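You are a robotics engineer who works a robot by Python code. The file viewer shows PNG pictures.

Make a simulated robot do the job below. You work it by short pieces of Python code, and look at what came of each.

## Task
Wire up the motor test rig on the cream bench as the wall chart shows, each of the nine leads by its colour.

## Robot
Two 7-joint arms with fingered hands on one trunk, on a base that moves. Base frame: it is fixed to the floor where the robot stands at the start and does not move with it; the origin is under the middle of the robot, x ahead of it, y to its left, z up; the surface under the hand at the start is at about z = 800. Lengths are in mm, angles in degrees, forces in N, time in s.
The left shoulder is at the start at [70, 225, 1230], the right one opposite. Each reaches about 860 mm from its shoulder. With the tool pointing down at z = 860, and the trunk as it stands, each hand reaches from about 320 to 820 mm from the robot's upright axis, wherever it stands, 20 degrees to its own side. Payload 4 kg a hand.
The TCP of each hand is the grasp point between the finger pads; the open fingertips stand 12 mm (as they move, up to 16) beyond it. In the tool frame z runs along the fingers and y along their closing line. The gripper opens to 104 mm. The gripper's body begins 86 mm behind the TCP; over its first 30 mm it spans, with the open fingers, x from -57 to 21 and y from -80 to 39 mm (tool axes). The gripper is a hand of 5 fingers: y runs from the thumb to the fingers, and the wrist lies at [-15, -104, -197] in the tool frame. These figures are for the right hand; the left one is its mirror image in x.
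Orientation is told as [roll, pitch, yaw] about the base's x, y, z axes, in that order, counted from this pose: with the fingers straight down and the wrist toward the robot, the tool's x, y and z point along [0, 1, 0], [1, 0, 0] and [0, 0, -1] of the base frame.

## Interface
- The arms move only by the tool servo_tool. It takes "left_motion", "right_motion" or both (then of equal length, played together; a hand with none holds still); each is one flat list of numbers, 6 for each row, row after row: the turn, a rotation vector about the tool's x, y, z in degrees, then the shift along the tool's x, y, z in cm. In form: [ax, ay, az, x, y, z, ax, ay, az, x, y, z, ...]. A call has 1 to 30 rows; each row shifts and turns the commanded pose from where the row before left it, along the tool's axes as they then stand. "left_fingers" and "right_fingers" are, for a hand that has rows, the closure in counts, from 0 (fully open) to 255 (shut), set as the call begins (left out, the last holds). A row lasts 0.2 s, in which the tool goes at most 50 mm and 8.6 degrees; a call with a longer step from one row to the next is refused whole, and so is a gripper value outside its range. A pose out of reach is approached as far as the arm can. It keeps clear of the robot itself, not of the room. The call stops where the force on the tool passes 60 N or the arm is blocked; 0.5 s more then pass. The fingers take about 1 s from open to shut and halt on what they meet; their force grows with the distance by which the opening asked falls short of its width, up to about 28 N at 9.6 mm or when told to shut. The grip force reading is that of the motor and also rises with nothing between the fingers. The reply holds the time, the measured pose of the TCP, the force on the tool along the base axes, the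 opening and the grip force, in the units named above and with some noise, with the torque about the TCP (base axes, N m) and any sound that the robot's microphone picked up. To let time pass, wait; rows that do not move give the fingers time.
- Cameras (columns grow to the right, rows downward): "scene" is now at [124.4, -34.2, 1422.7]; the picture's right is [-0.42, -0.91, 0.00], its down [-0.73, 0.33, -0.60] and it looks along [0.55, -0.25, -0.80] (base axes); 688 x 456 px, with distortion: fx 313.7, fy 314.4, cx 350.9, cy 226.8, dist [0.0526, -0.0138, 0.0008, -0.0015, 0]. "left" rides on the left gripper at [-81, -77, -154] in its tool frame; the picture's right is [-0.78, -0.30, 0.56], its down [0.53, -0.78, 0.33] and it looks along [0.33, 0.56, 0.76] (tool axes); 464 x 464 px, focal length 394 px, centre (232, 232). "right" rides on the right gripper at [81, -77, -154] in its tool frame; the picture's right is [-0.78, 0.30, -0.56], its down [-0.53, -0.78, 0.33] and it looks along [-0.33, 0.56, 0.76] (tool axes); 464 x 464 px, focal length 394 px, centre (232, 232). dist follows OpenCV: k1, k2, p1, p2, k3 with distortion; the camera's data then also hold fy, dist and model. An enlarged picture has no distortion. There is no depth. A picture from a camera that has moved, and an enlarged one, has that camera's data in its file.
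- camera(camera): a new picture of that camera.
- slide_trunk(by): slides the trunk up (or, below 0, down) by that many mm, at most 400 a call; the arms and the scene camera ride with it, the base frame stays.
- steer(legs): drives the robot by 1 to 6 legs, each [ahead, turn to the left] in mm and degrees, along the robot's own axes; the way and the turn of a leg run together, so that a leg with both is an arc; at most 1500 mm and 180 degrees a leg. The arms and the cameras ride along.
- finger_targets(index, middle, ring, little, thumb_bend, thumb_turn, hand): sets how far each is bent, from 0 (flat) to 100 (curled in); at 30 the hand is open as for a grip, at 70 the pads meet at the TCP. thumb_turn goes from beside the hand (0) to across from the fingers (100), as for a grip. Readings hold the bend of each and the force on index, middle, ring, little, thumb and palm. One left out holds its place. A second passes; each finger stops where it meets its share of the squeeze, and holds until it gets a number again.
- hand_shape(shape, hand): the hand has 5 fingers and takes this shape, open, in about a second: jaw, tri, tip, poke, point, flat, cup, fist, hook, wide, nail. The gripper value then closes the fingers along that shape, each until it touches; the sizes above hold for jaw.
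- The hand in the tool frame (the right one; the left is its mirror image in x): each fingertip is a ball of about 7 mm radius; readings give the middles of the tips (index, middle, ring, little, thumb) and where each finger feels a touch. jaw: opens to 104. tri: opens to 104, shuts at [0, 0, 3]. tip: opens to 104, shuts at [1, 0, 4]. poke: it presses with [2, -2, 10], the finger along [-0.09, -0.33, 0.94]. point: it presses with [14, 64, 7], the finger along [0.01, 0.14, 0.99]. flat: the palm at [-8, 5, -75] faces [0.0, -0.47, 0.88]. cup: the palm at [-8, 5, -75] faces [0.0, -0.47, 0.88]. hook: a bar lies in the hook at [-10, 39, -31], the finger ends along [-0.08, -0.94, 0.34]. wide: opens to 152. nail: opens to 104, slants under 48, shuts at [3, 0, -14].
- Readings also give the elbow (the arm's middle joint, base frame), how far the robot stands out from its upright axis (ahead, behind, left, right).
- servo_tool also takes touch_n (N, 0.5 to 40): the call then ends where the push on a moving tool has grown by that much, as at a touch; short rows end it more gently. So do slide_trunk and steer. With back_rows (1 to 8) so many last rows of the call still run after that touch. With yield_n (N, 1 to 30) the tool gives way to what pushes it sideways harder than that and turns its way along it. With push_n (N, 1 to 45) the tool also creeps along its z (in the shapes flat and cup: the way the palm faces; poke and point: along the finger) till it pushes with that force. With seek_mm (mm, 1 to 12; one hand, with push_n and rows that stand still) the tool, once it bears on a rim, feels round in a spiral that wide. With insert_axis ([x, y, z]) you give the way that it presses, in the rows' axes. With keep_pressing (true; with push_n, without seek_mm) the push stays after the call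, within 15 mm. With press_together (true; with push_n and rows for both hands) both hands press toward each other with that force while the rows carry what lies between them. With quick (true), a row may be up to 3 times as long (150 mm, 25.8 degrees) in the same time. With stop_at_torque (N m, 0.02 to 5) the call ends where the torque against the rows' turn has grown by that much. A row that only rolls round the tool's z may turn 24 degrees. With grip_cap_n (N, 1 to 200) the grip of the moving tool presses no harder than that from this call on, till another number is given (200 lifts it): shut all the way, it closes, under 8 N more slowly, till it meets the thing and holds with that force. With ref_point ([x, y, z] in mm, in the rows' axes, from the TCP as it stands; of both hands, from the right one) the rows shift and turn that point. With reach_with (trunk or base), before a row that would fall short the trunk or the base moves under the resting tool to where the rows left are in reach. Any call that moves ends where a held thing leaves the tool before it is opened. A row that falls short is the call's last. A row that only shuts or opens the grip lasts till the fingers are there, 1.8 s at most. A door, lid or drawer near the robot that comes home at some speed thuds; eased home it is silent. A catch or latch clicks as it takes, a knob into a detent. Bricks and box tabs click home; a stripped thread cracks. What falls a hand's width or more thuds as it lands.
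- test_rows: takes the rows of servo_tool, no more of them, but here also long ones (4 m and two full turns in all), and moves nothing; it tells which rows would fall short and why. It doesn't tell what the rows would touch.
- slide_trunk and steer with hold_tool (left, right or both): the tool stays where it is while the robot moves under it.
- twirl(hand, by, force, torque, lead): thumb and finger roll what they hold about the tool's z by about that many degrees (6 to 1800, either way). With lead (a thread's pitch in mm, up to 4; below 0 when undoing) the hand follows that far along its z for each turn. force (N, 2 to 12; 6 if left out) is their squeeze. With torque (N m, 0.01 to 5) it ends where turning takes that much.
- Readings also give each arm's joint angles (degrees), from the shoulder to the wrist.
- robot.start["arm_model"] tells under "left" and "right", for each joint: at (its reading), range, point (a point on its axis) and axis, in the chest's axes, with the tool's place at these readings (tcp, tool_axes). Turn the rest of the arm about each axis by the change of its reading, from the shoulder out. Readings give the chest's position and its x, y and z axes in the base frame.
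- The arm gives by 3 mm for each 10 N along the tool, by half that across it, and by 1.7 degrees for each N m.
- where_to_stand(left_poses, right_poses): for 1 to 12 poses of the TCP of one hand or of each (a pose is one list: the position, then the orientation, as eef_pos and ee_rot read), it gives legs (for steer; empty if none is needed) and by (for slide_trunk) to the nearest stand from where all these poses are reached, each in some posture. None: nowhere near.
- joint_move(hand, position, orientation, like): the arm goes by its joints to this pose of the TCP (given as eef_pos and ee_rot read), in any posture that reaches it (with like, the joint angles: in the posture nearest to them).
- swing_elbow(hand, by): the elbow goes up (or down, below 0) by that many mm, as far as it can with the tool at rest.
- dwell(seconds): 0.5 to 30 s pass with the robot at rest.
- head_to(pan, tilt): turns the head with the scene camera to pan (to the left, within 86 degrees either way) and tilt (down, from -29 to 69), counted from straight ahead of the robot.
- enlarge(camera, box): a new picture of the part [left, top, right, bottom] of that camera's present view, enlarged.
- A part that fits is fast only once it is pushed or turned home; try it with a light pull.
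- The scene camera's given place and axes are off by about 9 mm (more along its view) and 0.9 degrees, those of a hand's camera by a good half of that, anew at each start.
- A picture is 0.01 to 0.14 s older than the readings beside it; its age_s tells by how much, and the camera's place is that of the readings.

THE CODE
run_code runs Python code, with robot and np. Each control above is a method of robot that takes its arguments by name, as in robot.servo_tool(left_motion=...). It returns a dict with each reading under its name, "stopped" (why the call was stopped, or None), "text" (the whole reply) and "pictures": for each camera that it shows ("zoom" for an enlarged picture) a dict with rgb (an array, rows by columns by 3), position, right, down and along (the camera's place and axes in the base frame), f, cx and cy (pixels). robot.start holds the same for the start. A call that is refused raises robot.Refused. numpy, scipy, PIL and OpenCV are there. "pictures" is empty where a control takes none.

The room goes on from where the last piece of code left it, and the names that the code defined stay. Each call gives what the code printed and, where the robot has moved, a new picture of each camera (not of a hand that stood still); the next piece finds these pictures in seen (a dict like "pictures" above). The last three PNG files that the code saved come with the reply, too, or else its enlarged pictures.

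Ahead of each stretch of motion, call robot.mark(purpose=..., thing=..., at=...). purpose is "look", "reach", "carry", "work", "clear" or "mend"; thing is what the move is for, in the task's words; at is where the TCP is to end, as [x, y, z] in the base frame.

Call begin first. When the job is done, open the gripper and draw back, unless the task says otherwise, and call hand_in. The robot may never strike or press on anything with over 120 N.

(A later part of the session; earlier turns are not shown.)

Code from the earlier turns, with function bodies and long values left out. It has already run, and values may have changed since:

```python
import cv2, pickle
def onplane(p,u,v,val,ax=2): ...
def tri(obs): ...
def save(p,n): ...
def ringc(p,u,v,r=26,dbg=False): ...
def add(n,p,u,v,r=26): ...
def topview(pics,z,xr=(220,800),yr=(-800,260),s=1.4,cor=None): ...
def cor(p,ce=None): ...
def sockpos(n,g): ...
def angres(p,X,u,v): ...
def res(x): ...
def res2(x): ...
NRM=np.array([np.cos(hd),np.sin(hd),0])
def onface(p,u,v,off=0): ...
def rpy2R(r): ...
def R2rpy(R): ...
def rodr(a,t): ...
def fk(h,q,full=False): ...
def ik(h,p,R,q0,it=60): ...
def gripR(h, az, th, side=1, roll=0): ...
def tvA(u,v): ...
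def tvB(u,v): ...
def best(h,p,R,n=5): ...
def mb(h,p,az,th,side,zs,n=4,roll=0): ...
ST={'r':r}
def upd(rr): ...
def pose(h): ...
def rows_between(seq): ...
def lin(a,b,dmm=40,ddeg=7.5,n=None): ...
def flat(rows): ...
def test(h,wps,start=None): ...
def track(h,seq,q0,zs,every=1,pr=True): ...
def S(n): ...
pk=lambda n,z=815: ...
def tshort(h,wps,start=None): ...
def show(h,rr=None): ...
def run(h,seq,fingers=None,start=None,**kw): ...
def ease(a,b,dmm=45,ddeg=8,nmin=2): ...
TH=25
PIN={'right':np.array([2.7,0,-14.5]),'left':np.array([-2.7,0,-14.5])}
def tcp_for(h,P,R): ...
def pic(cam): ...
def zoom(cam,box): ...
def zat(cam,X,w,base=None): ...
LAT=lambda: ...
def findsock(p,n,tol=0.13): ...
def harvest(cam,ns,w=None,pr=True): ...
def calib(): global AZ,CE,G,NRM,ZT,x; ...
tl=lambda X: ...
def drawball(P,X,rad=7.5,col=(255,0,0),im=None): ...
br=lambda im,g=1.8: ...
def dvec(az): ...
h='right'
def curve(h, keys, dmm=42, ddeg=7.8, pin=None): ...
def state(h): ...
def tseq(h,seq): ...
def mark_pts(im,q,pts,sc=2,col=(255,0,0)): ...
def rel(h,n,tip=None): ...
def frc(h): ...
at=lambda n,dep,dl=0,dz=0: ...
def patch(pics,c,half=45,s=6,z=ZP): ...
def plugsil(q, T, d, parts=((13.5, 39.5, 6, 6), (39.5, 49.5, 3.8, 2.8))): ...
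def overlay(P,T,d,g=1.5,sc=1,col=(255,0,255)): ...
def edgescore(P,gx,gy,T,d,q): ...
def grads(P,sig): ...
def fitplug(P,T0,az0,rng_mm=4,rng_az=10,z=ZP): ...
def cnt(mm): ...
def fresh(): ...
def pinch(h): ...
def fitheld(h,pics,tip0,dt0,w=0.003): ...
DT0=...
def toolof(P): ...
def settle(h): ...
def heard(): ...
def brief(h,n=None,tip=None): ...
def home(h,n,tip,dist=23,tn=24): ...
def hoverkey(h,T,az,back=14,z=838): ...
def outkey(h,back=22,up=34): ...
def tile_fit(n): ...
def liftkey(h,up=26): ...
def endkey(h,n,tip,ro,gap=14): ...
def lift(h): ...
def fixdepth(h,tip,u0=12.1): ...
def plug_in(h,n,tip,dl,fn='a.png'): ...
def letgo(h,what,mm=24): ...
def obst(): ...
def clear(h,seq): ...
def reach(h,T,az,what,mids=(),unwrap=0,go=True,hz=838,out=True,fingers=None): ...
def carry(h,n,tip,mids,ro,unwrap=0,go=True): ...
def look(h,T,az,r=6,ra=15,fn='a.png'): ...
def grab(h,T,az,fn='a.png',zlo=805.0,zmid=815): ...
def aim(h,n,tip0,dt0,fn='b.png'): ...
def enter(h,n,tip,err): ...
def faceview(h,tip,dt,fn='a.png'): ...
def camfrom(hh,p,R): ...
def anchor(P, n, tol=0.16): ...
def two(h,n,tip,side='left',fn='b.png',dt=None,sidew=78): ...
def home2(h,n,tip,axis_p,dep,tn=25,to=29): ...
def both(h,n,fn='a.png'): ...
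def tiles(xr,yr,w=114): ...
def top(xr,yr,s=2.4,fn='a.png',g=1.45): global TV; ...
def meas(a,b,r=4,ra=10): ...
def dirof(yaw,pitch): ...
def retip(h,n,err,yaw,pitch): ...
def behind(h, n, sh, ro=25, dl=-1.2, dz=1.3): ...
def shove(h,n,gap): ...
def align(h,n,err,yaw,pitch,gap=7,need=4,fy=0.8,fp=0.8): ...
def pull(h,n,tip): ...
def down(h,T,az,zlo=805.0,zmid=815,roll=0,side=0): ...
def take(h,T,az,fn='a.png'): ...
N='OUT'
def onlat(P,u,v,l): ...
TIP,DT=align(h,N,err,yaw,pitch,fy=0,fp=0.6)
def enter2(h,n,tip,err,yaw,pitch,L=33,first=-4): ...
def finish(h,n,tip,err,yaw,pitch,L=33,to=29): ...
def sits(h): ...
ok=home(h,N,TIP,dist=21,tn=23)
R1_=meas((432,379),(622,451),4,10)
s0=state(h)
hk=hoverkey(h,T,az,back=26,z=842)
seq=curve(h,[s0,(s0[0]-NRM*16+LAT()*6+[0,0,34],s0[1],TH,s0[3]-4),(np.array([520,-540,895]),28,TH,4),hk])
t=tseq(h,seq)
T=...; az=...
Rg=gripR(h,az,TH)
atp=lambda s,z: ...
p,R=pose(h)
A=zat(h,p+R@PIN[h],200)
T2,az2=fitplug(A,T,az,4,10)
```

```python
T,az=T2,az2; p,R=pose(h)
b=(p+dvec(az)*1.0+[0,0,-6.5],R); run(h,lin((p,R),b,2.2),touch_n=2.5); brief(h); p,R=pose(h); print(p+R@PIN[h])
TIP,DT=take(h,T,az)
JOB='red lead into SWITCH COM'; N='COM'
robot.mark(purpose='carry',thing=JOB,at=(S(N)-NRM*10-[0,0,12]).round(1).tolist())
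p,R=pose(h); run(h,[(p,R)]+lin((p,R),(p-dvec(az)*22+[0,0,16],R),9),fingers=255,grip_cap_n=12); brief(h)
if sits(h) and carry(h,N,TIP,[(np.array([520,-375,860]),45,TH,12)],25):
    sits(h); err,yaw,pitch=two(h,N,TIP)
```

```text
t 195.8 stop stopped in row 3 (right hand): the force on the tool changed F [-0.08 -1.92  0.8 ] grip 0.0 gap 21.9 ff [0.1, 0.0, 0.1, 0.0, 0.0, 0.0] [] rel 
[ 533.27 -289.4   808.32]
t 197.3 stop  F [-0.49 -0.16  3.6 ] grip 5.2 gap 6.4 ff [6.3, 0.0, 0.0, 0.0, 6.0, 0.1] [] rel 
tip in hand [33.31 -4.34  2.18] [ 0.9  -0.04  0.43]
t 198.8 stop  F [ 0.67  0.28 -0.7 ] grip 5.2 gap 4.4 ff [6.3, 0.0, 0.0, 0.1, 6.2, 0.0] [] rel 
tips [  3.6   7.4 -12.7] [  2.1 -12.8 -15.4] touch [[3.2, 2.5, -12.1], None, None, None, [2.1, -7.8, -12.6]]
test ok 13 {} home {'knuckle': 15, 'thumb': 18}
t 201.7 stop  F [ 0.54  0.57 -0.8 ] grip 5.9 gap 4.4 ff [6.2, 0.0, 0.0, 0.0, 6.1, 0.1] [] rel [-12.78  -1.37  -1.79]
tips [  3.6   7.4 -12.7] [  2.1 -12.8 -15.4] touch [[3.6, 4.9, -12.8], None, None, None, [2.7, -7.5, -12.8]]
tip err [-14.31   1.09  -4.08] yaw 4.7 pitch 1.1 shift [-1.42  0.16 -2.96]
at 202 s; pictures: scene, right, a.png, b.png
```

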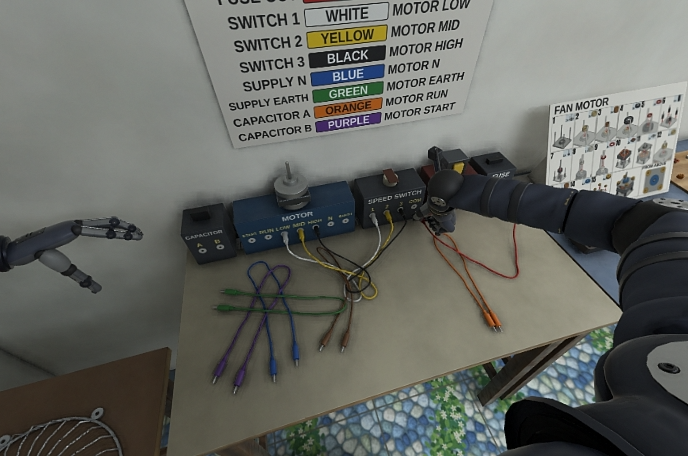

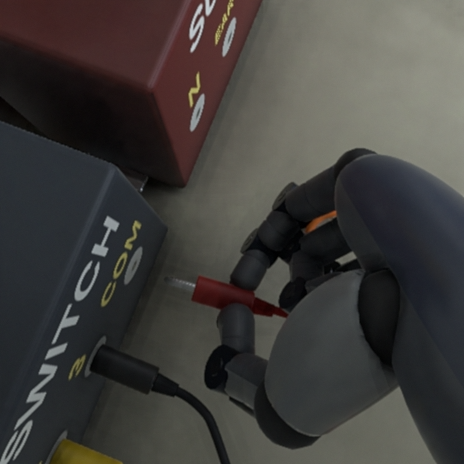

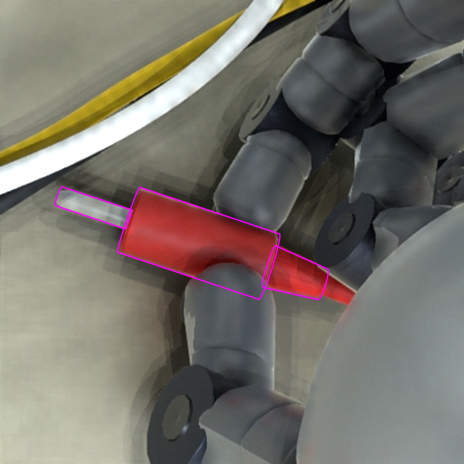

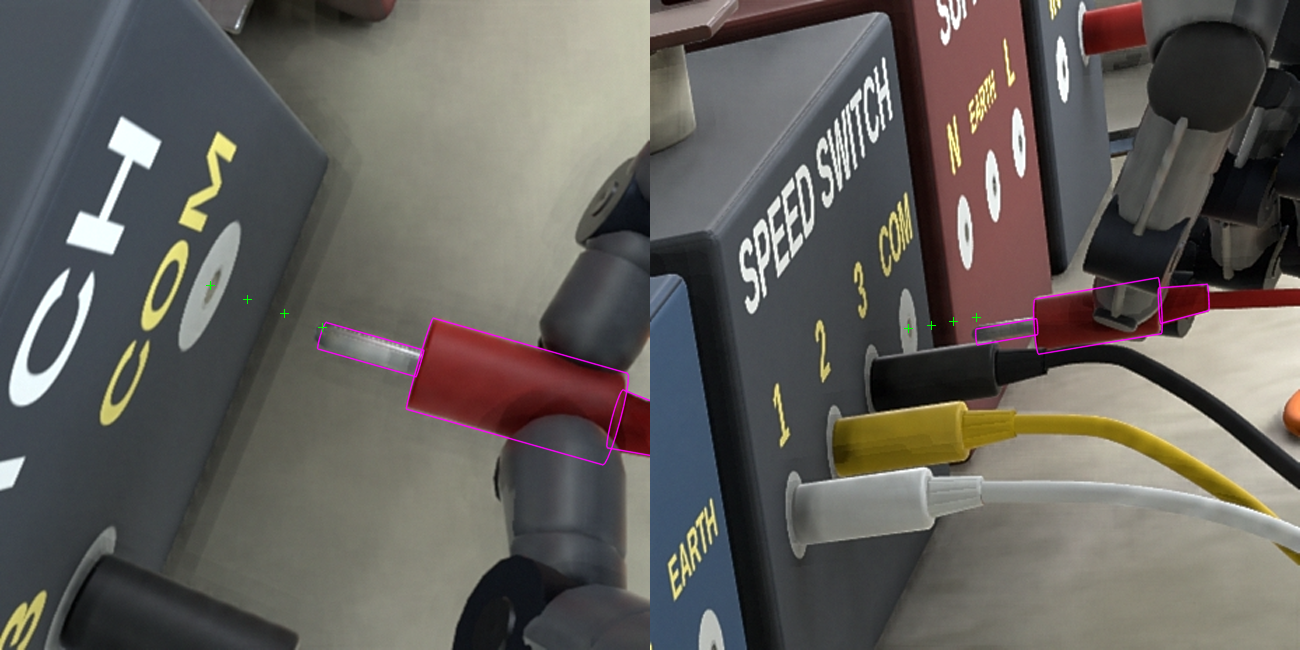

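```python
def align(h,n,err,yaw,pitch,gap=8,need=4,fy=0.8,fp=0.8):
    tip,dt=retip(h,n,err,yaw,pitch); p,R=pose(h)
    yaw=yaw*(abs(yaw)>2.5); pitch=pitch*(abs(pitch)>3)
    for k in (1,0.8,0.6,0.4,0.2,0):
        R2=rodr(LAT(),np.radians(pitch*fp*k))@rodr(np.array([0,0,1.]),np.radians(-yaw*fy*k))@R
        tg=(S(n)-NRM*gap-R2@tip,R2); cl=clear(h,[(tg[0]+NRM*(gap+17),R2)])
        if min(list(cl.values())+[25])>=need: break
    d2=R2@dt; t=tshort(h,[tg,(tg[0]+NRM*(gap+27),R2)]); print('k',k,'left',np.degrees([d2@LAT(),d2[2]]),cl,t)
    if t!='ok': return None
    run(h,lin((p,R),tg,6,4),fingers=255,grip_cap_n=200); brief(h,n,tip); return tip,dt
_anchor=anchor; LAST={}
def anchor(P,n,tol=0.16):
    Q=_anchor(P,n,tol); q=cor(P); ppm=q['f']/((S(n)-q['position'])@q['along'])
    if Q is not P: LAST[(P['cam'],n)]=np.array([Q['cx']-P['cx'],Q['cy']-P['cy']])/ppm; return Q
    if (P['cam'],n) in LAST:
        o=LAST[(P['cam'],n)]*ppm; Q=dict(P); Q['cx']+=o[0]; Q['cy']+=o[1]; print('  using the last offset',o/ppm)
    return Q
def seat(h,n,err,yaw,pitch,L=33,side='left',**kw):
    global TIP,DT
    a=align(h,n,err,yaw,pitch,**kw)
    if a is None: return False
    TIP,DT=a; e,y_,p_=two(h,n,TIP,dt=DT,side=side)
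    if max(abs(e[1]),abs(e[2]))<2.6 and abs(e[0]+8)<3 and max(abs(y_),abs(p_))<9: return finish(h,n,TIP,e,y_,p_,L=L)
    print('CHECK FIRST'); return (e,y_,p_)
ok=seat(h,N,err,yaw,pitch,L=34)
```

```text
k 1 left [0.94 1.08] {'knuckle': 19, 'thumb': 18} ok
t 202.4 stop  F [0.66 0.38 0.  ] grip 12.9 gap 3.8 ff [11.1, 0.0, 0.1, 0.0, 10.5, 0.0] [] rel [-6.59  0.56 -1.18]
tip err [-7.38  1.49  4.65] yaw 4.6 pitch 10.6 shift [-0.2  -0.9   0.92]
CHECK FIRST
at 202 s; pictures: scene, right, b.png
```

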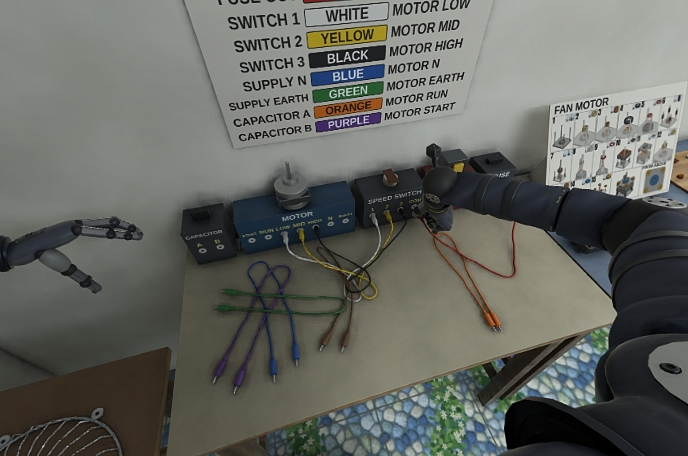

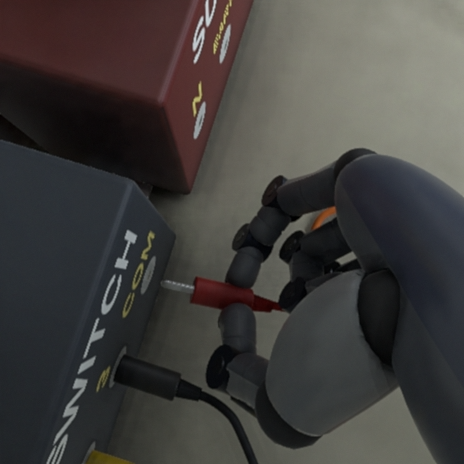

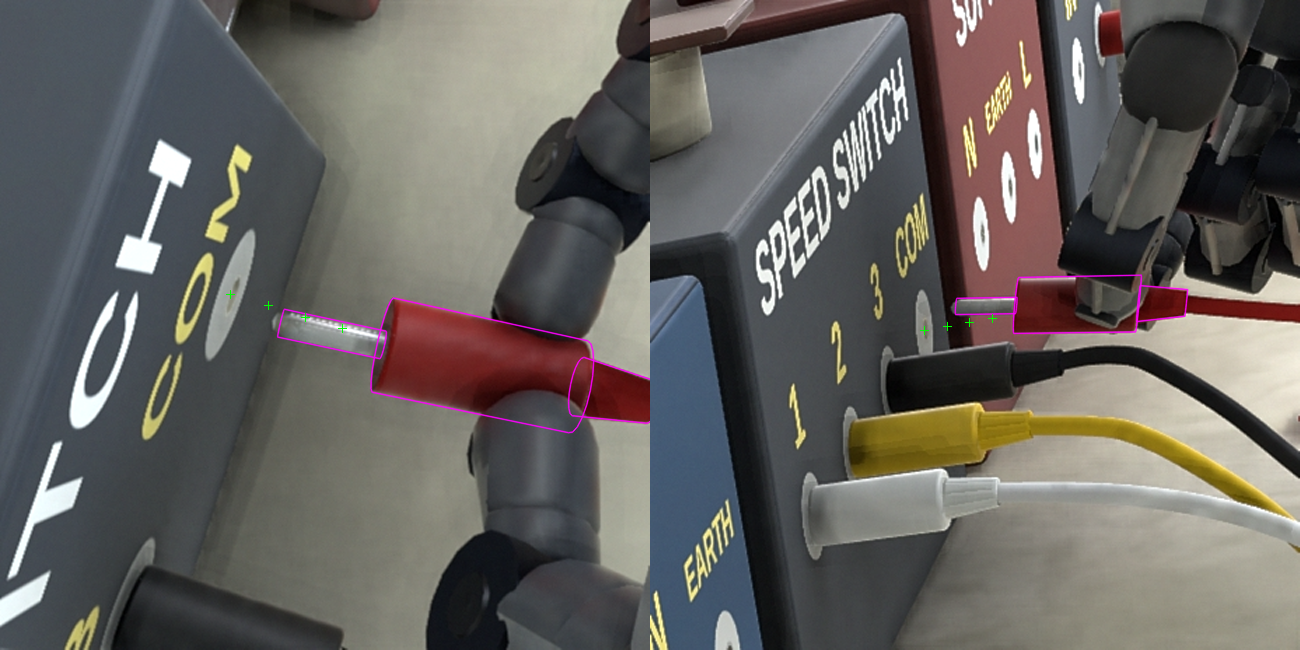

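```python
e,y_,p_=ok; tipg,dtg=retip(h,N,e,y_,p_)
e,y_,p_=two(h,N,tipg,dt=dtg)
TIP,DT=align(h,N,e,y_,p_,gap=6.5,fp=0.6); sits(h)
e,y_,p_=two(h,N,TIP,dt=DT)
```

```text
tip err [-7.38  1.48  4.65] yaw 4.6 pitch 10.6 shift [-0.    0.    0.01]
k 1 left [0.9  4.19] {'knuckle': 22, 'thumb': 9} ok
t 203.3 stop  F [ 0.15  0.42 -0.4 ] grip 12.5 gap 3.0 ff [12.5, 0.0, 0.0, 0.0, 13.0, 0.1] [] rel [-7.29  1.29  0.62]
tips [ 10.7   6.1 -13.2] [  1.4 -13.3 -13. ] touch [[10.8, 1.7, -11.2], None, None, None, [6.5, -7.8, -9.8]]
tip err [-6.13  7.53  1.21] yaw 14.7 pitch 9.9 shift [ 2.46 -0.85 -2.28]
at 203 s; pictures: scene, right, b.png
```

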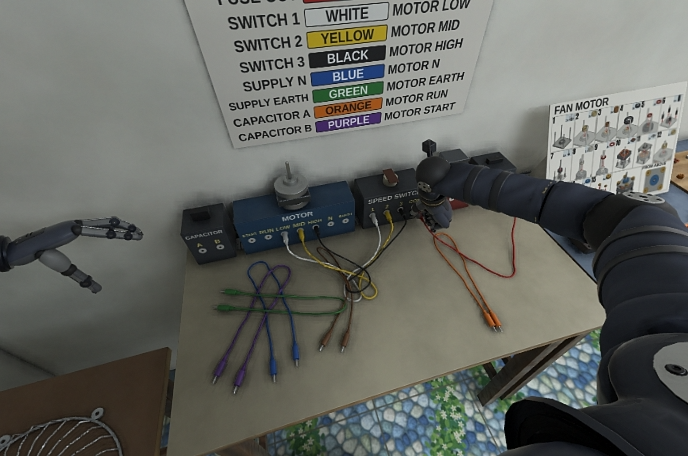

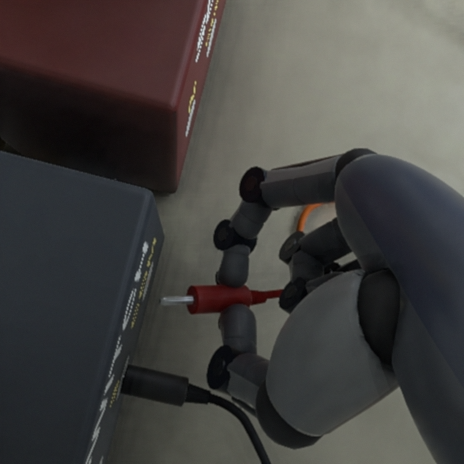

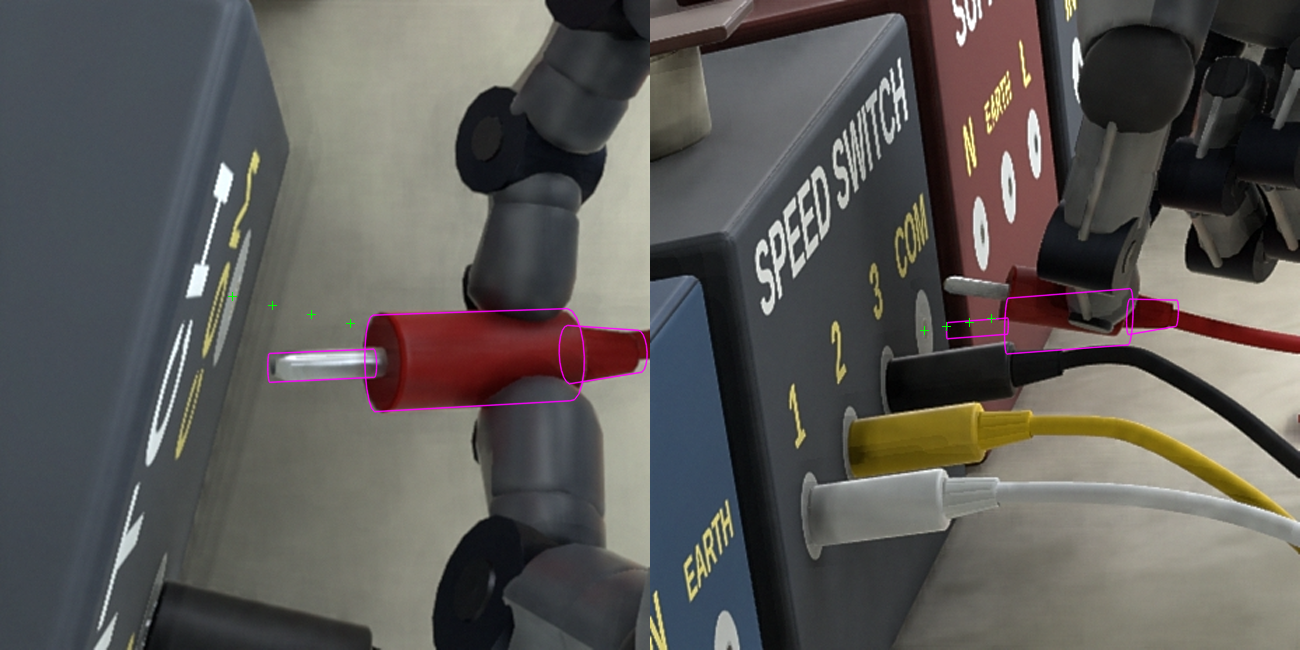

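```python
Pd=np.array([538,-390,0.]); s0=state(h)
robot.mark(purpose='mend',thing='red plug askew in the pinch: lay it down and grip anew',at=[545,-391,794])
seq=curve(h,[s0,(np.array([565,-402,846]),-5,TH,12),(np.r_[Pd[:2],822],0,TH,0)]); print(tseq(h,seq),clear(h,seq))
run(h,seq,fingers=255,grip_cap_n=5); brief(h); sits(h)
p,R=pose(h); a=tcp_for(h,np.r_[Pd[:2],805],R); run(h,lin((p,R),a,3),touch_n=2.5); brief(h); sits(h)
p,R=pose(h); print(p+R@PIN[h]); save(np.hstack([br(zat(h,p+R@PIN[h],190)['rgb'],1.5),br(zat('left',p+R@PIN[h],78)['rgb'],1.5)]),'a.png')
```

```text
ok {}
t 204.9 stop  F [-0.4  -0.05 -0.4 ] grip 2.7 gap 4.6 ff [3.5, 0.0, 0.1, 0.0, 3.4, 0.0] [] rel 
tips [  3.7   8.3 -12.7] [  3.2 -13.2 -14.9] touch [[3.2, 3.4, -12.3], None, None, None, [1.9, -8.0, -12.1]]
t 206.8 stop stopped in row 6 (right hand): the force on the tool changed F [ 0.74 -0.32  1.3 ] grip 2.9 gap 4.9 ff [4.4, 0.1, 0.0, 0.1, 3.9, 0.0] [] rel 
tips [  3.7   8.3 -12.7] [  3.2 -13.2 -14.9] touch [[3.4, 2.9, -12.3], None, None, None, [2.1, -8.2, -13.2]]
[ 537.96 -389.82  807.64]
at 207 s; pictures: scene, right, a.png
```

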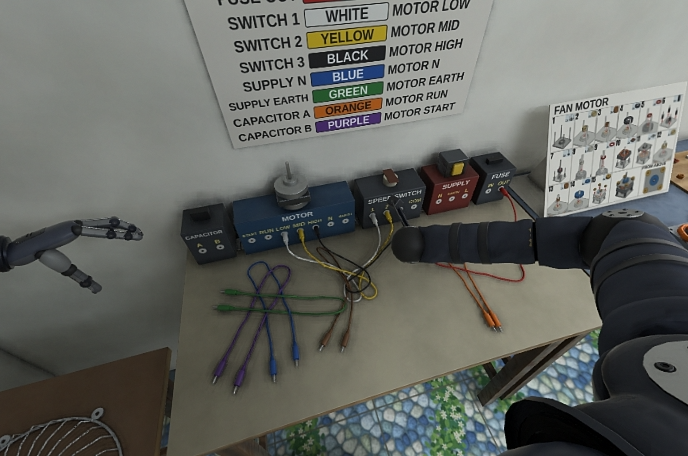

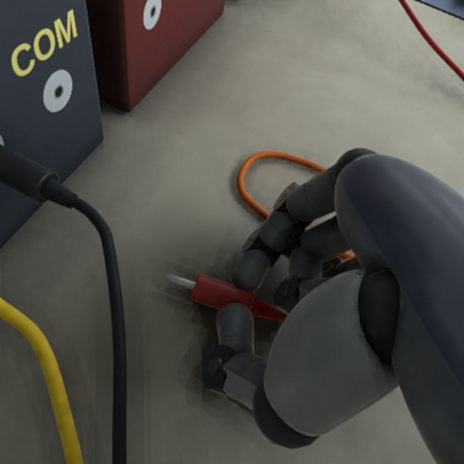

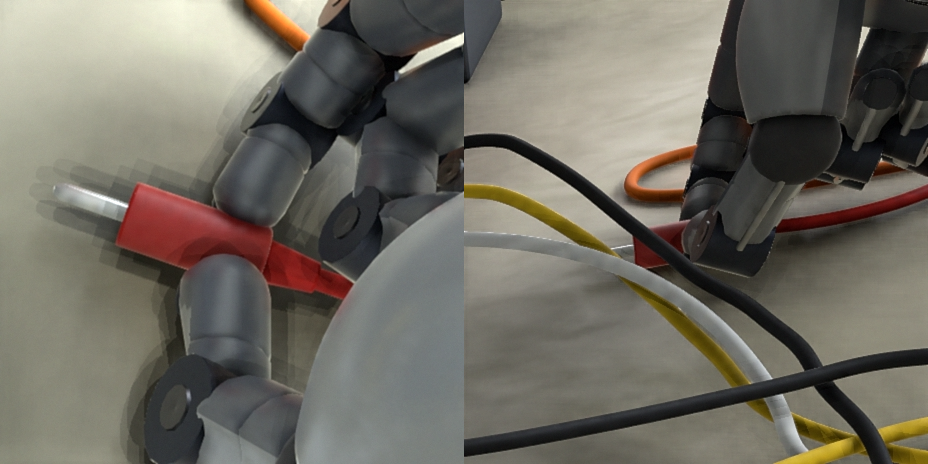

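```python
CAP=7
def lift(h,back=0):
    p,R=pose(h); d=R@DT0[h]; run(h,[(p,R)]+lin((p,R),(p+[0,0,16]-d*back,R),9),fingers=255,grip_cap_n=CAP); brief(h)
def align(h,n,err,yaw,pitch,gap=8,need=4,fy=0.8,fp=0.8):
    tip,dt=retip(h,n,err,yaw,pitch); p,R=pose(h)
    yaw=yaw*(abs(yaw)>2.5); pitch=pitch*(abs(pitch)>3)
    for k in (1,0.8,0.6,0.4,0.2,0):
        R2=rodr(LAT(),np.radians(pitch*fp*k))@rodr(np.array([0,0,1.]),np.radians(-yaw*fy*k))@R
        tg=(S(n)-NRM*gap-R2@tip,R2); cl=clear(h,[(tg[0]+NRM*(gap+17),R2)])
        if min(list(cl.values())+[25])>=need: break
    d2=R2@dt; t=tshort(h,[tg,(tg[0]+NRM*(gap+27),R2)]); print('k',k,'left',np.degrees([d2@LAT(),d2[2]]),cl,t)
    if t!='ok': return None
    run(h,lin((p,R),tg,6,4)); brief(h,n,tip); return tip,dt
def enter2(h,n,tip,err,yaw,pitch,L=33,first=-4):
    p,R=pose(h); base=lambda dep:p+NRM*(dep-err[0])-LAT()*err[1]-[0,0,err[2]]
    st=LAT()*L*np.sin(np.radians(yaw))+np.array([0,0,L*np.sin(np.radians(pitch))])
    robot.mark(purpose='work',thing=JOB,at=(base(15)+st).round(1).tolist())
    a,b,c=(base(first),R),(base(4.0),R),(base(7)+0.6*st,R)
    run(h,lin((p,R),a,3.5)+lin(a,b,2)+lin(b,c,2),touch_n=3.5); brief(h,n,tip)
    moved=pose(h)[0]-p; dep=err[0]+moved@NRM; print('  depth',round(dep,1)); return dep,base(0)+st
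def home2(h,n,tip,axis_p,dep,tn=25,to=29):
    p,R=pose(h); a=(axis_p+NRM*(dep+3),R); b=(axis_p+NRM*to,R)
    run(h,lin((p,R),a,1.5,n=3)+lin(a,b,3.5),touch_n=tn,fingers=255,grip_cap_n=200); brief(h,n,tip); return any('snap' in l for l in heard())
p,R=pose(h); A=zat(h,p+R@PIN[h],190); pc,Rc=toolof(A); T,az=fitplug(A,pc+Rc@np.array([33,-4,2]),3,4,10); TIP=fixdepth(h,Rc.T@(T-pc)); print(TIP,az)
robot.mark(purpose='carry',thing=JOB,at=(S(N)-NRM*10-[0,0,12]).round(1).tolist())
lift(h)
if sits(h) and carry(h,N,TIP,[],25):
    sits(h); err,yaw,pitch=two(h,N,TIP)
```

```text
[33.27 -5.06  2.16] 1.5307805646578345
t 207.8 stop  F [0.14 0.52 0.1 ] grip 3.1 gap 4.1 ff [4.1, 0.0, 0.0, 0.0, 4.0, 0.0] [] rel 
tips [  3.7   8.3 -12.7] [  1.9 -13.1 -15.1] touch [[1.4, 3.5, -10.9], None, None, None, [1.5, -9.1, -12.8]]
test ok 6 {} home {'knuckle': 15, 'thumb': 18}
t 209.4 stop  F [-0.28 -0.23  0.7 ] grip 2.8 gap 4.1 ff [4.1, 0.0, 0.0, 0.0, 3.9, 0.0] [] rel [-14.65   0.88  -2.53]
tips [  3.7   8.3 -12.7] [  1.9 -13.1 -15.1] touch [[1.9, 3.0, -10.4], None, None, None, [1.5, -8.7, -12.0]]
tip err [-15.1    1.12  -3.16] yaw 4.0 pitch 3.9 shift [-0.31 -1.68 -2.72]
at 209 s; pictures: scene, right, b.png
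```

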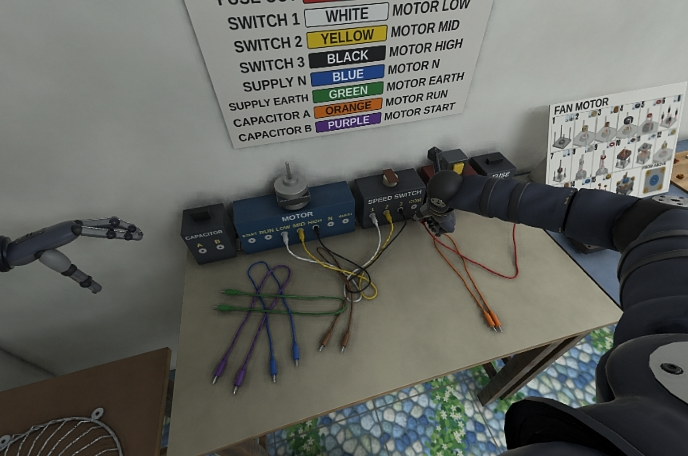

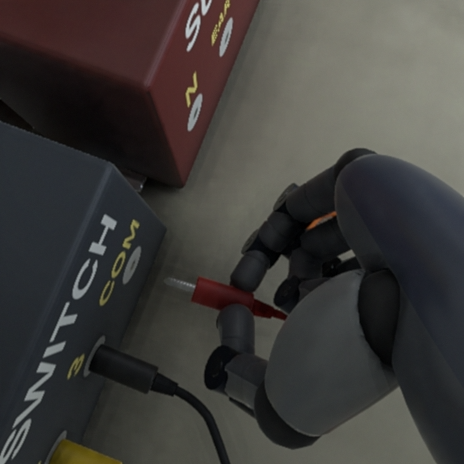

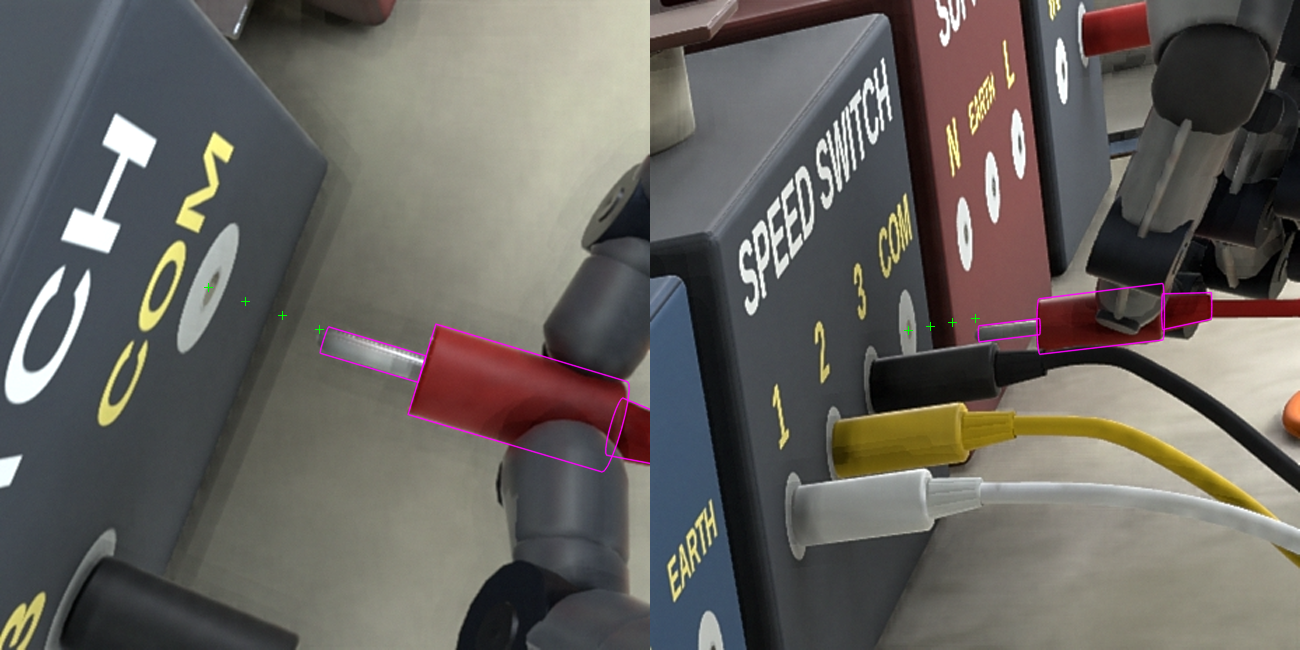

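```python
ok=seat(h,N,err,yaw,pitch,L=34)
```

```text
k 1 left [0.79 0.77] {'knuckle': 19, 'thumb': 15} ok
t 210.2 stop  F [ 0.43  0.65 -0.3 ] grip 2.9 gap 4.1 ff [4.2, 0.0, 0.1, 0.0, 3.9, 0.0] [] rel [-6.59  0.44  0.97]
tip err [-7.3  -0.28 -0.33] yaw 0.2 pitch 0.6 shift [-0.71 -0.43 -1.18]
t 212.6 stop stopped in row 8 (right hand): the force on the tool changed F [-0.31  0.07  1.3 ] grip 5.9 gap 4.0 ff [7.1, 0.0, 0.0, 0.0, 6.6, 0.0] [] rel [ 6.44 -1.01  2.22]
  depth 5.8
tips [  3.7   8.3 -12.7] [  1.9 -13.1 -15.1] touch [[0.7, 3.0, -10.3], None, None, None, [3.6, -8.6, -10.5]]
t 214.8 stop  F [-21.31   1.48   3.9 ] grip 27.8 gap 3.4 ff [27.2, 0.0, 0.1, 0.1, 30.0, 0.1] ['heard: snap'] rel [18.46  1.62  3.41]
t 216.2 stop  F [ 6.86  0.79 -0.1 ] grip 28.0 gap 2.0 ff [26.7, 0.0, 0.1, 0.0, 27.9, 0.0] [] rel [17.77  0.35  3.62]
SNAPPED
at 216 s; pictures: scene, right, b.png, a.png
```

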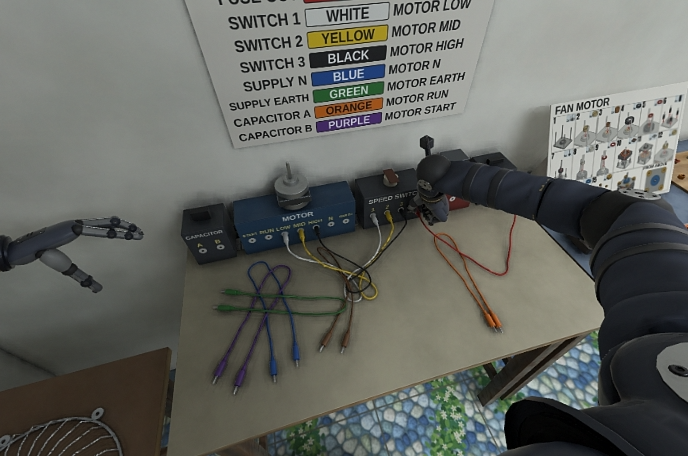

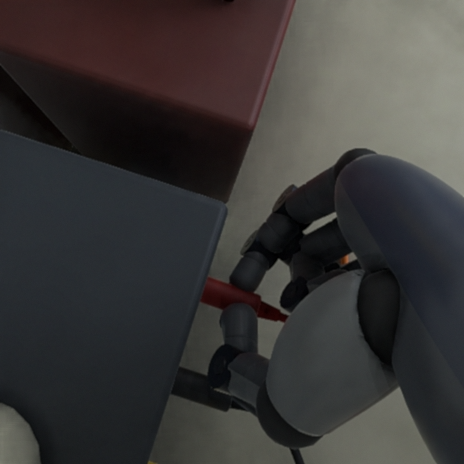

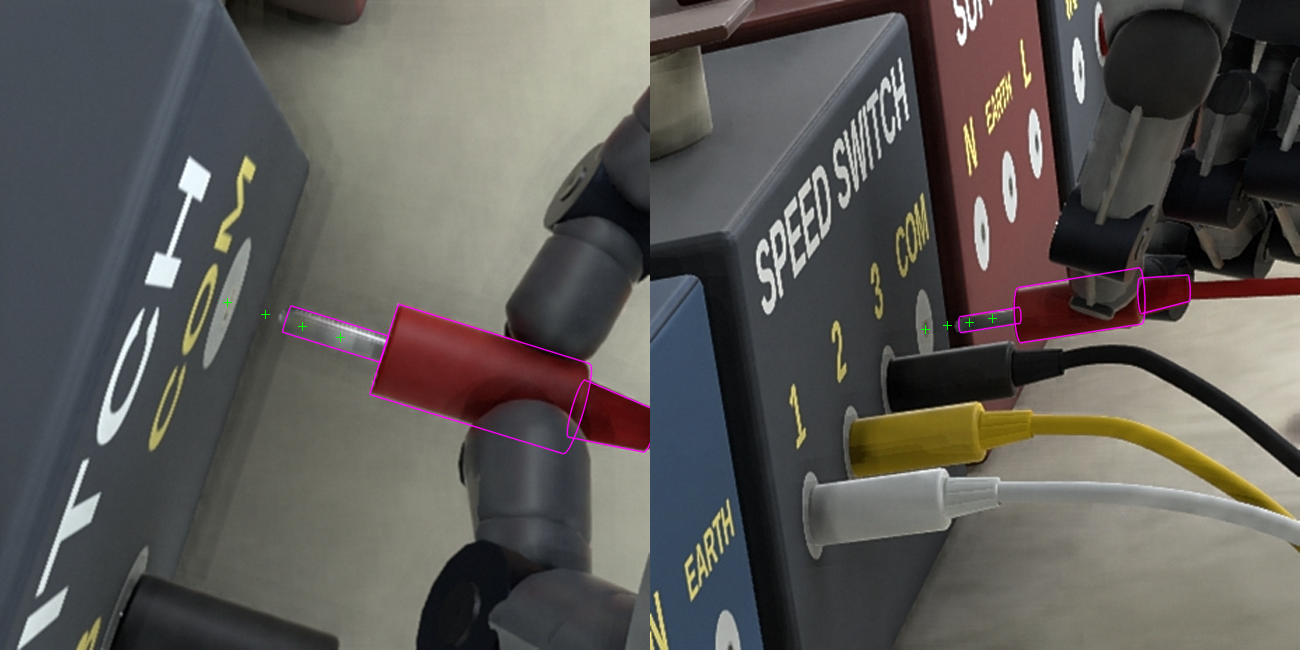

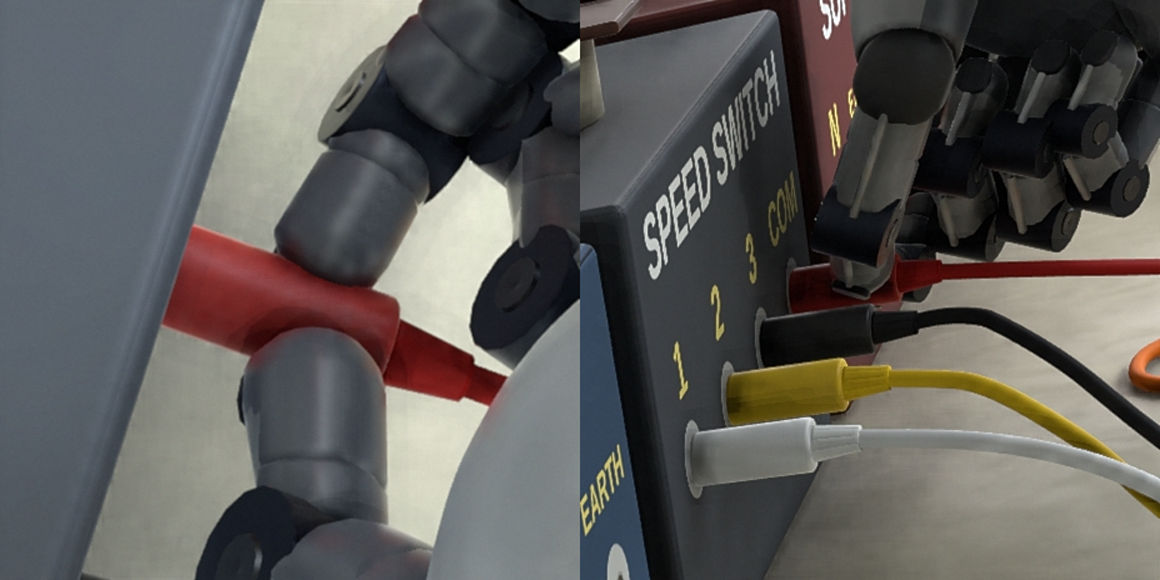

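```python
tl_=top((330,680),(-280,150),3.2,'a.png',1.6)
B=zat('scene',[530,-185,806],75); save(cv2.resize(br(B['rgb'],1.6),None,fx=1.6,fy=1.6,interpolation=cv2.INTER_CUBIC),'b.png')
C=zat('left',[530,-180,810],90); save(cv2.resize(br(C['rgb'],1.6),None,fx=2,fy=2,interpolation=cv2.INTER_CUBIC),'c.png')
```

```text
at 216 s; pictures: a.png, b.png, c.png
```

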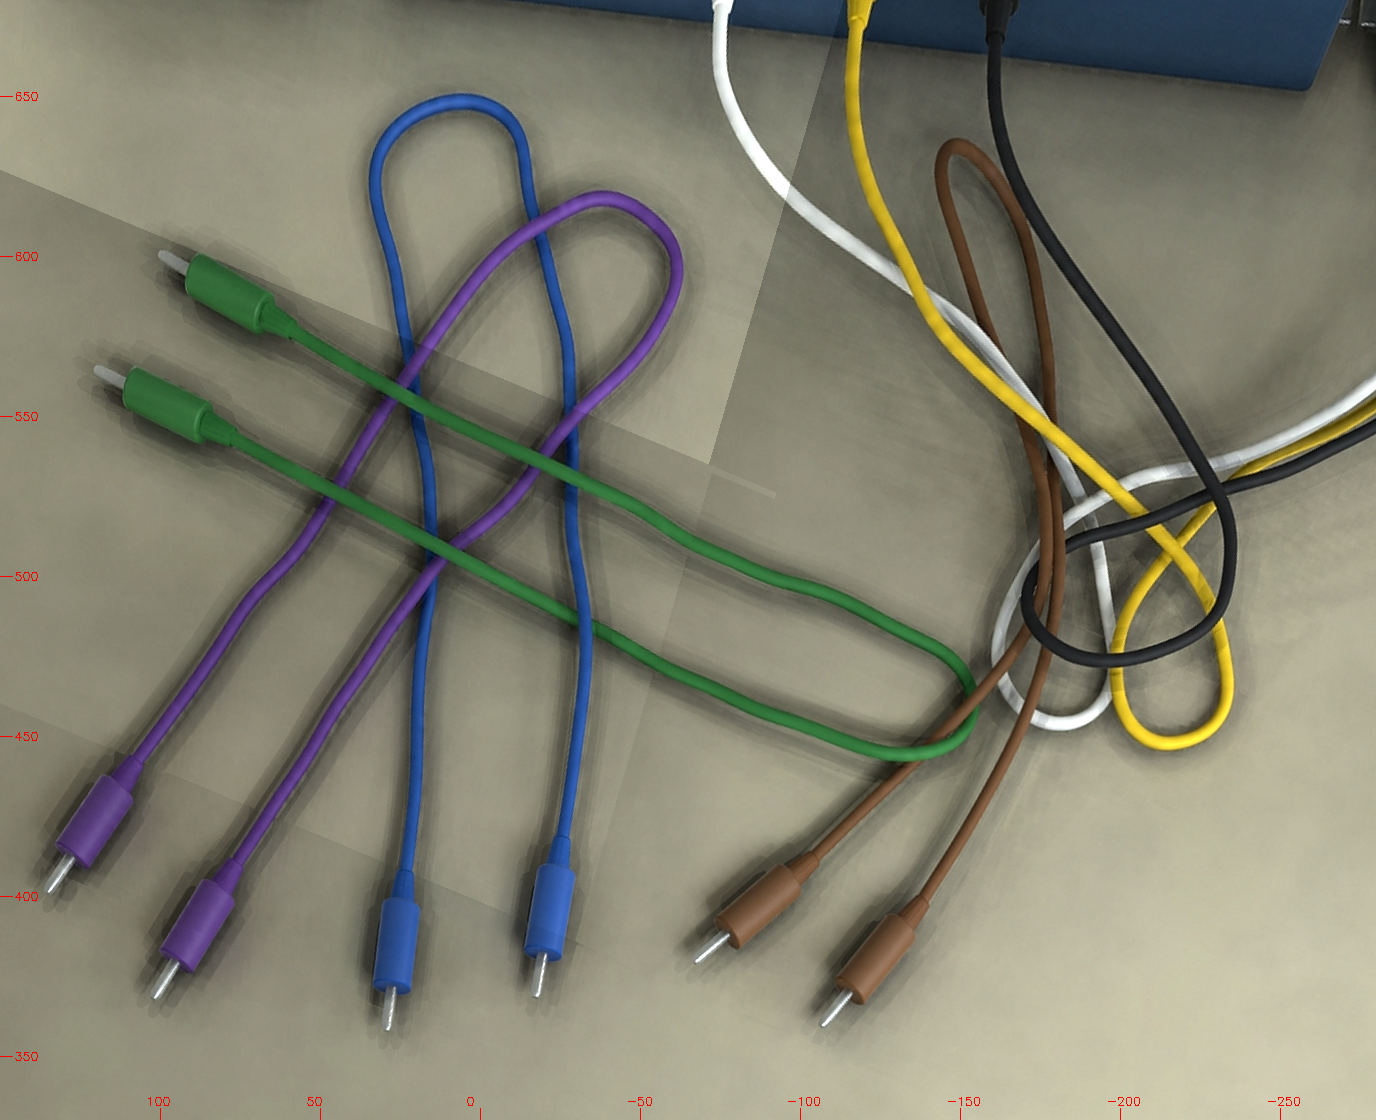

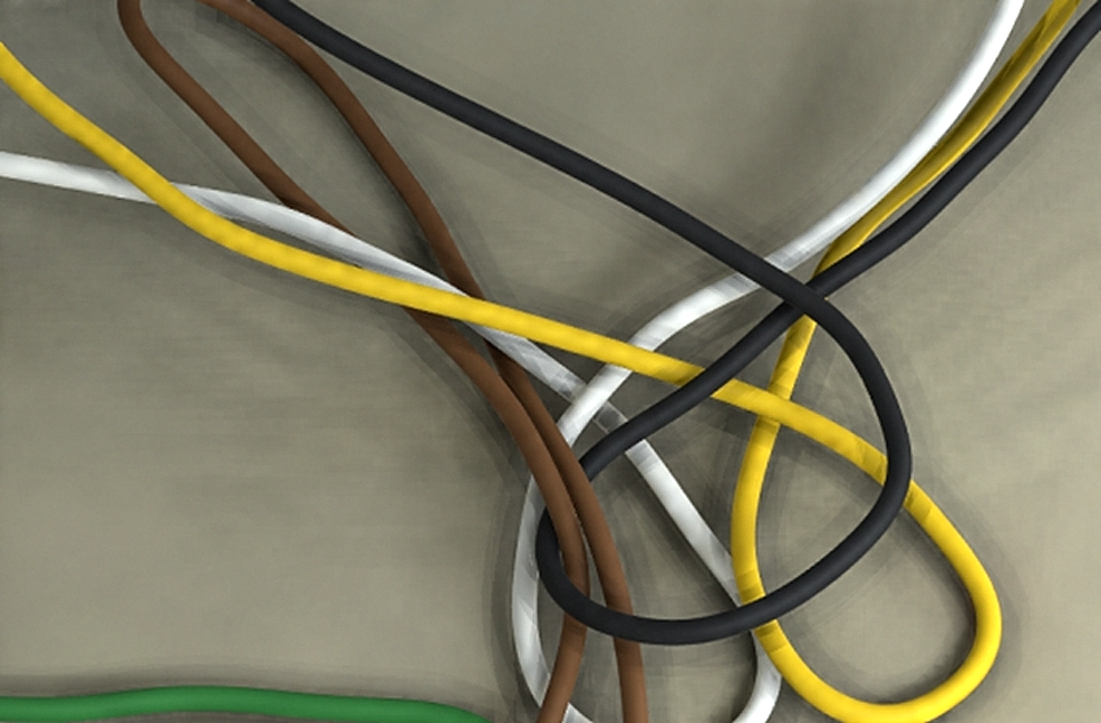

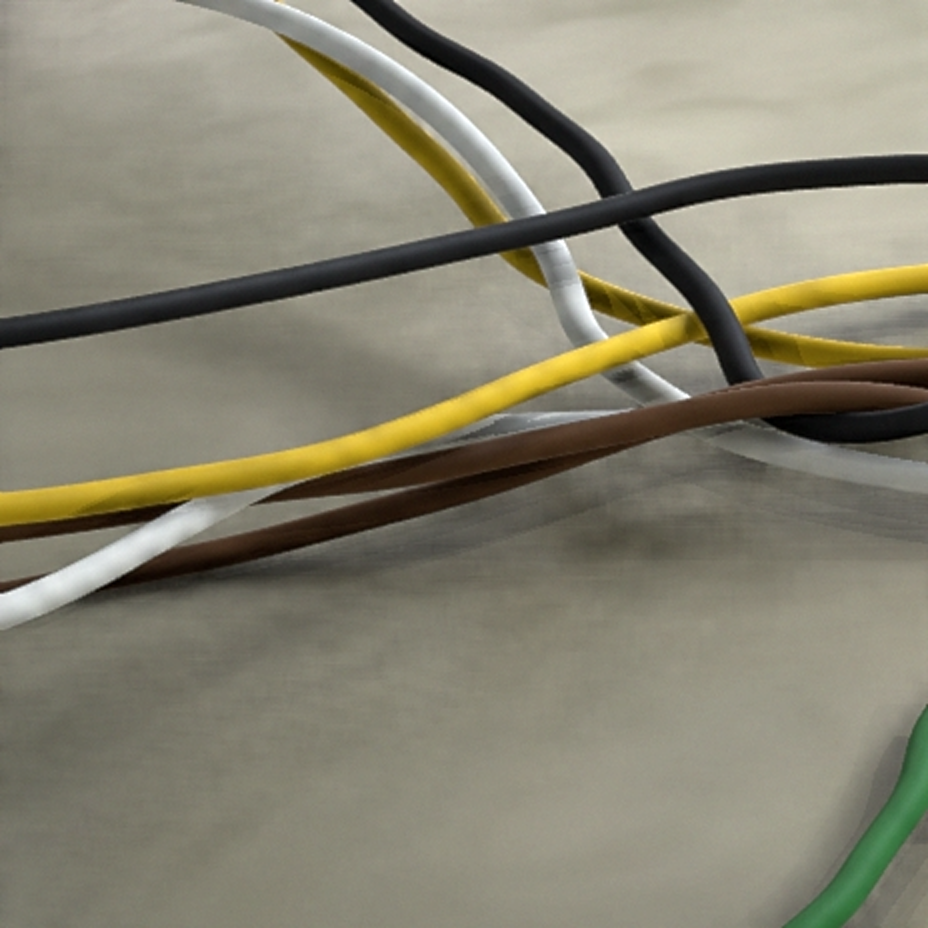

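```python
BL2=meas((537,997),(561,838)); BL1=meas((388,1030),(406,872)); GR2=meas((95,369),(237,440)); GR1=meas((160,254),(297,332))
save(np.vstack([np.hstack([BL2[2],BL1[2]]),np.hstack([GR2[2],GR1[2]])]),'a.png')
GR=32.5
T,az=BL2[0],BL2[1]-360*(BL2[1]>0)
mids=[(np.array([500,-300,905]),-50,TH,22),(np.array([430,-130,890]),-125,TH,10)]
reach(h,T,az,'',mids,go=False)
```

```text
[367.9  -17.26 805.8 ] 170.4
[357.15  29.17 805.8 ] 173.1
[563.55 120.42 805.8 ] 63.6
[599.71 100.33 805.8 ] 60.1
test ok 27 {}
at 216 s; pictures: scene, a.png
```

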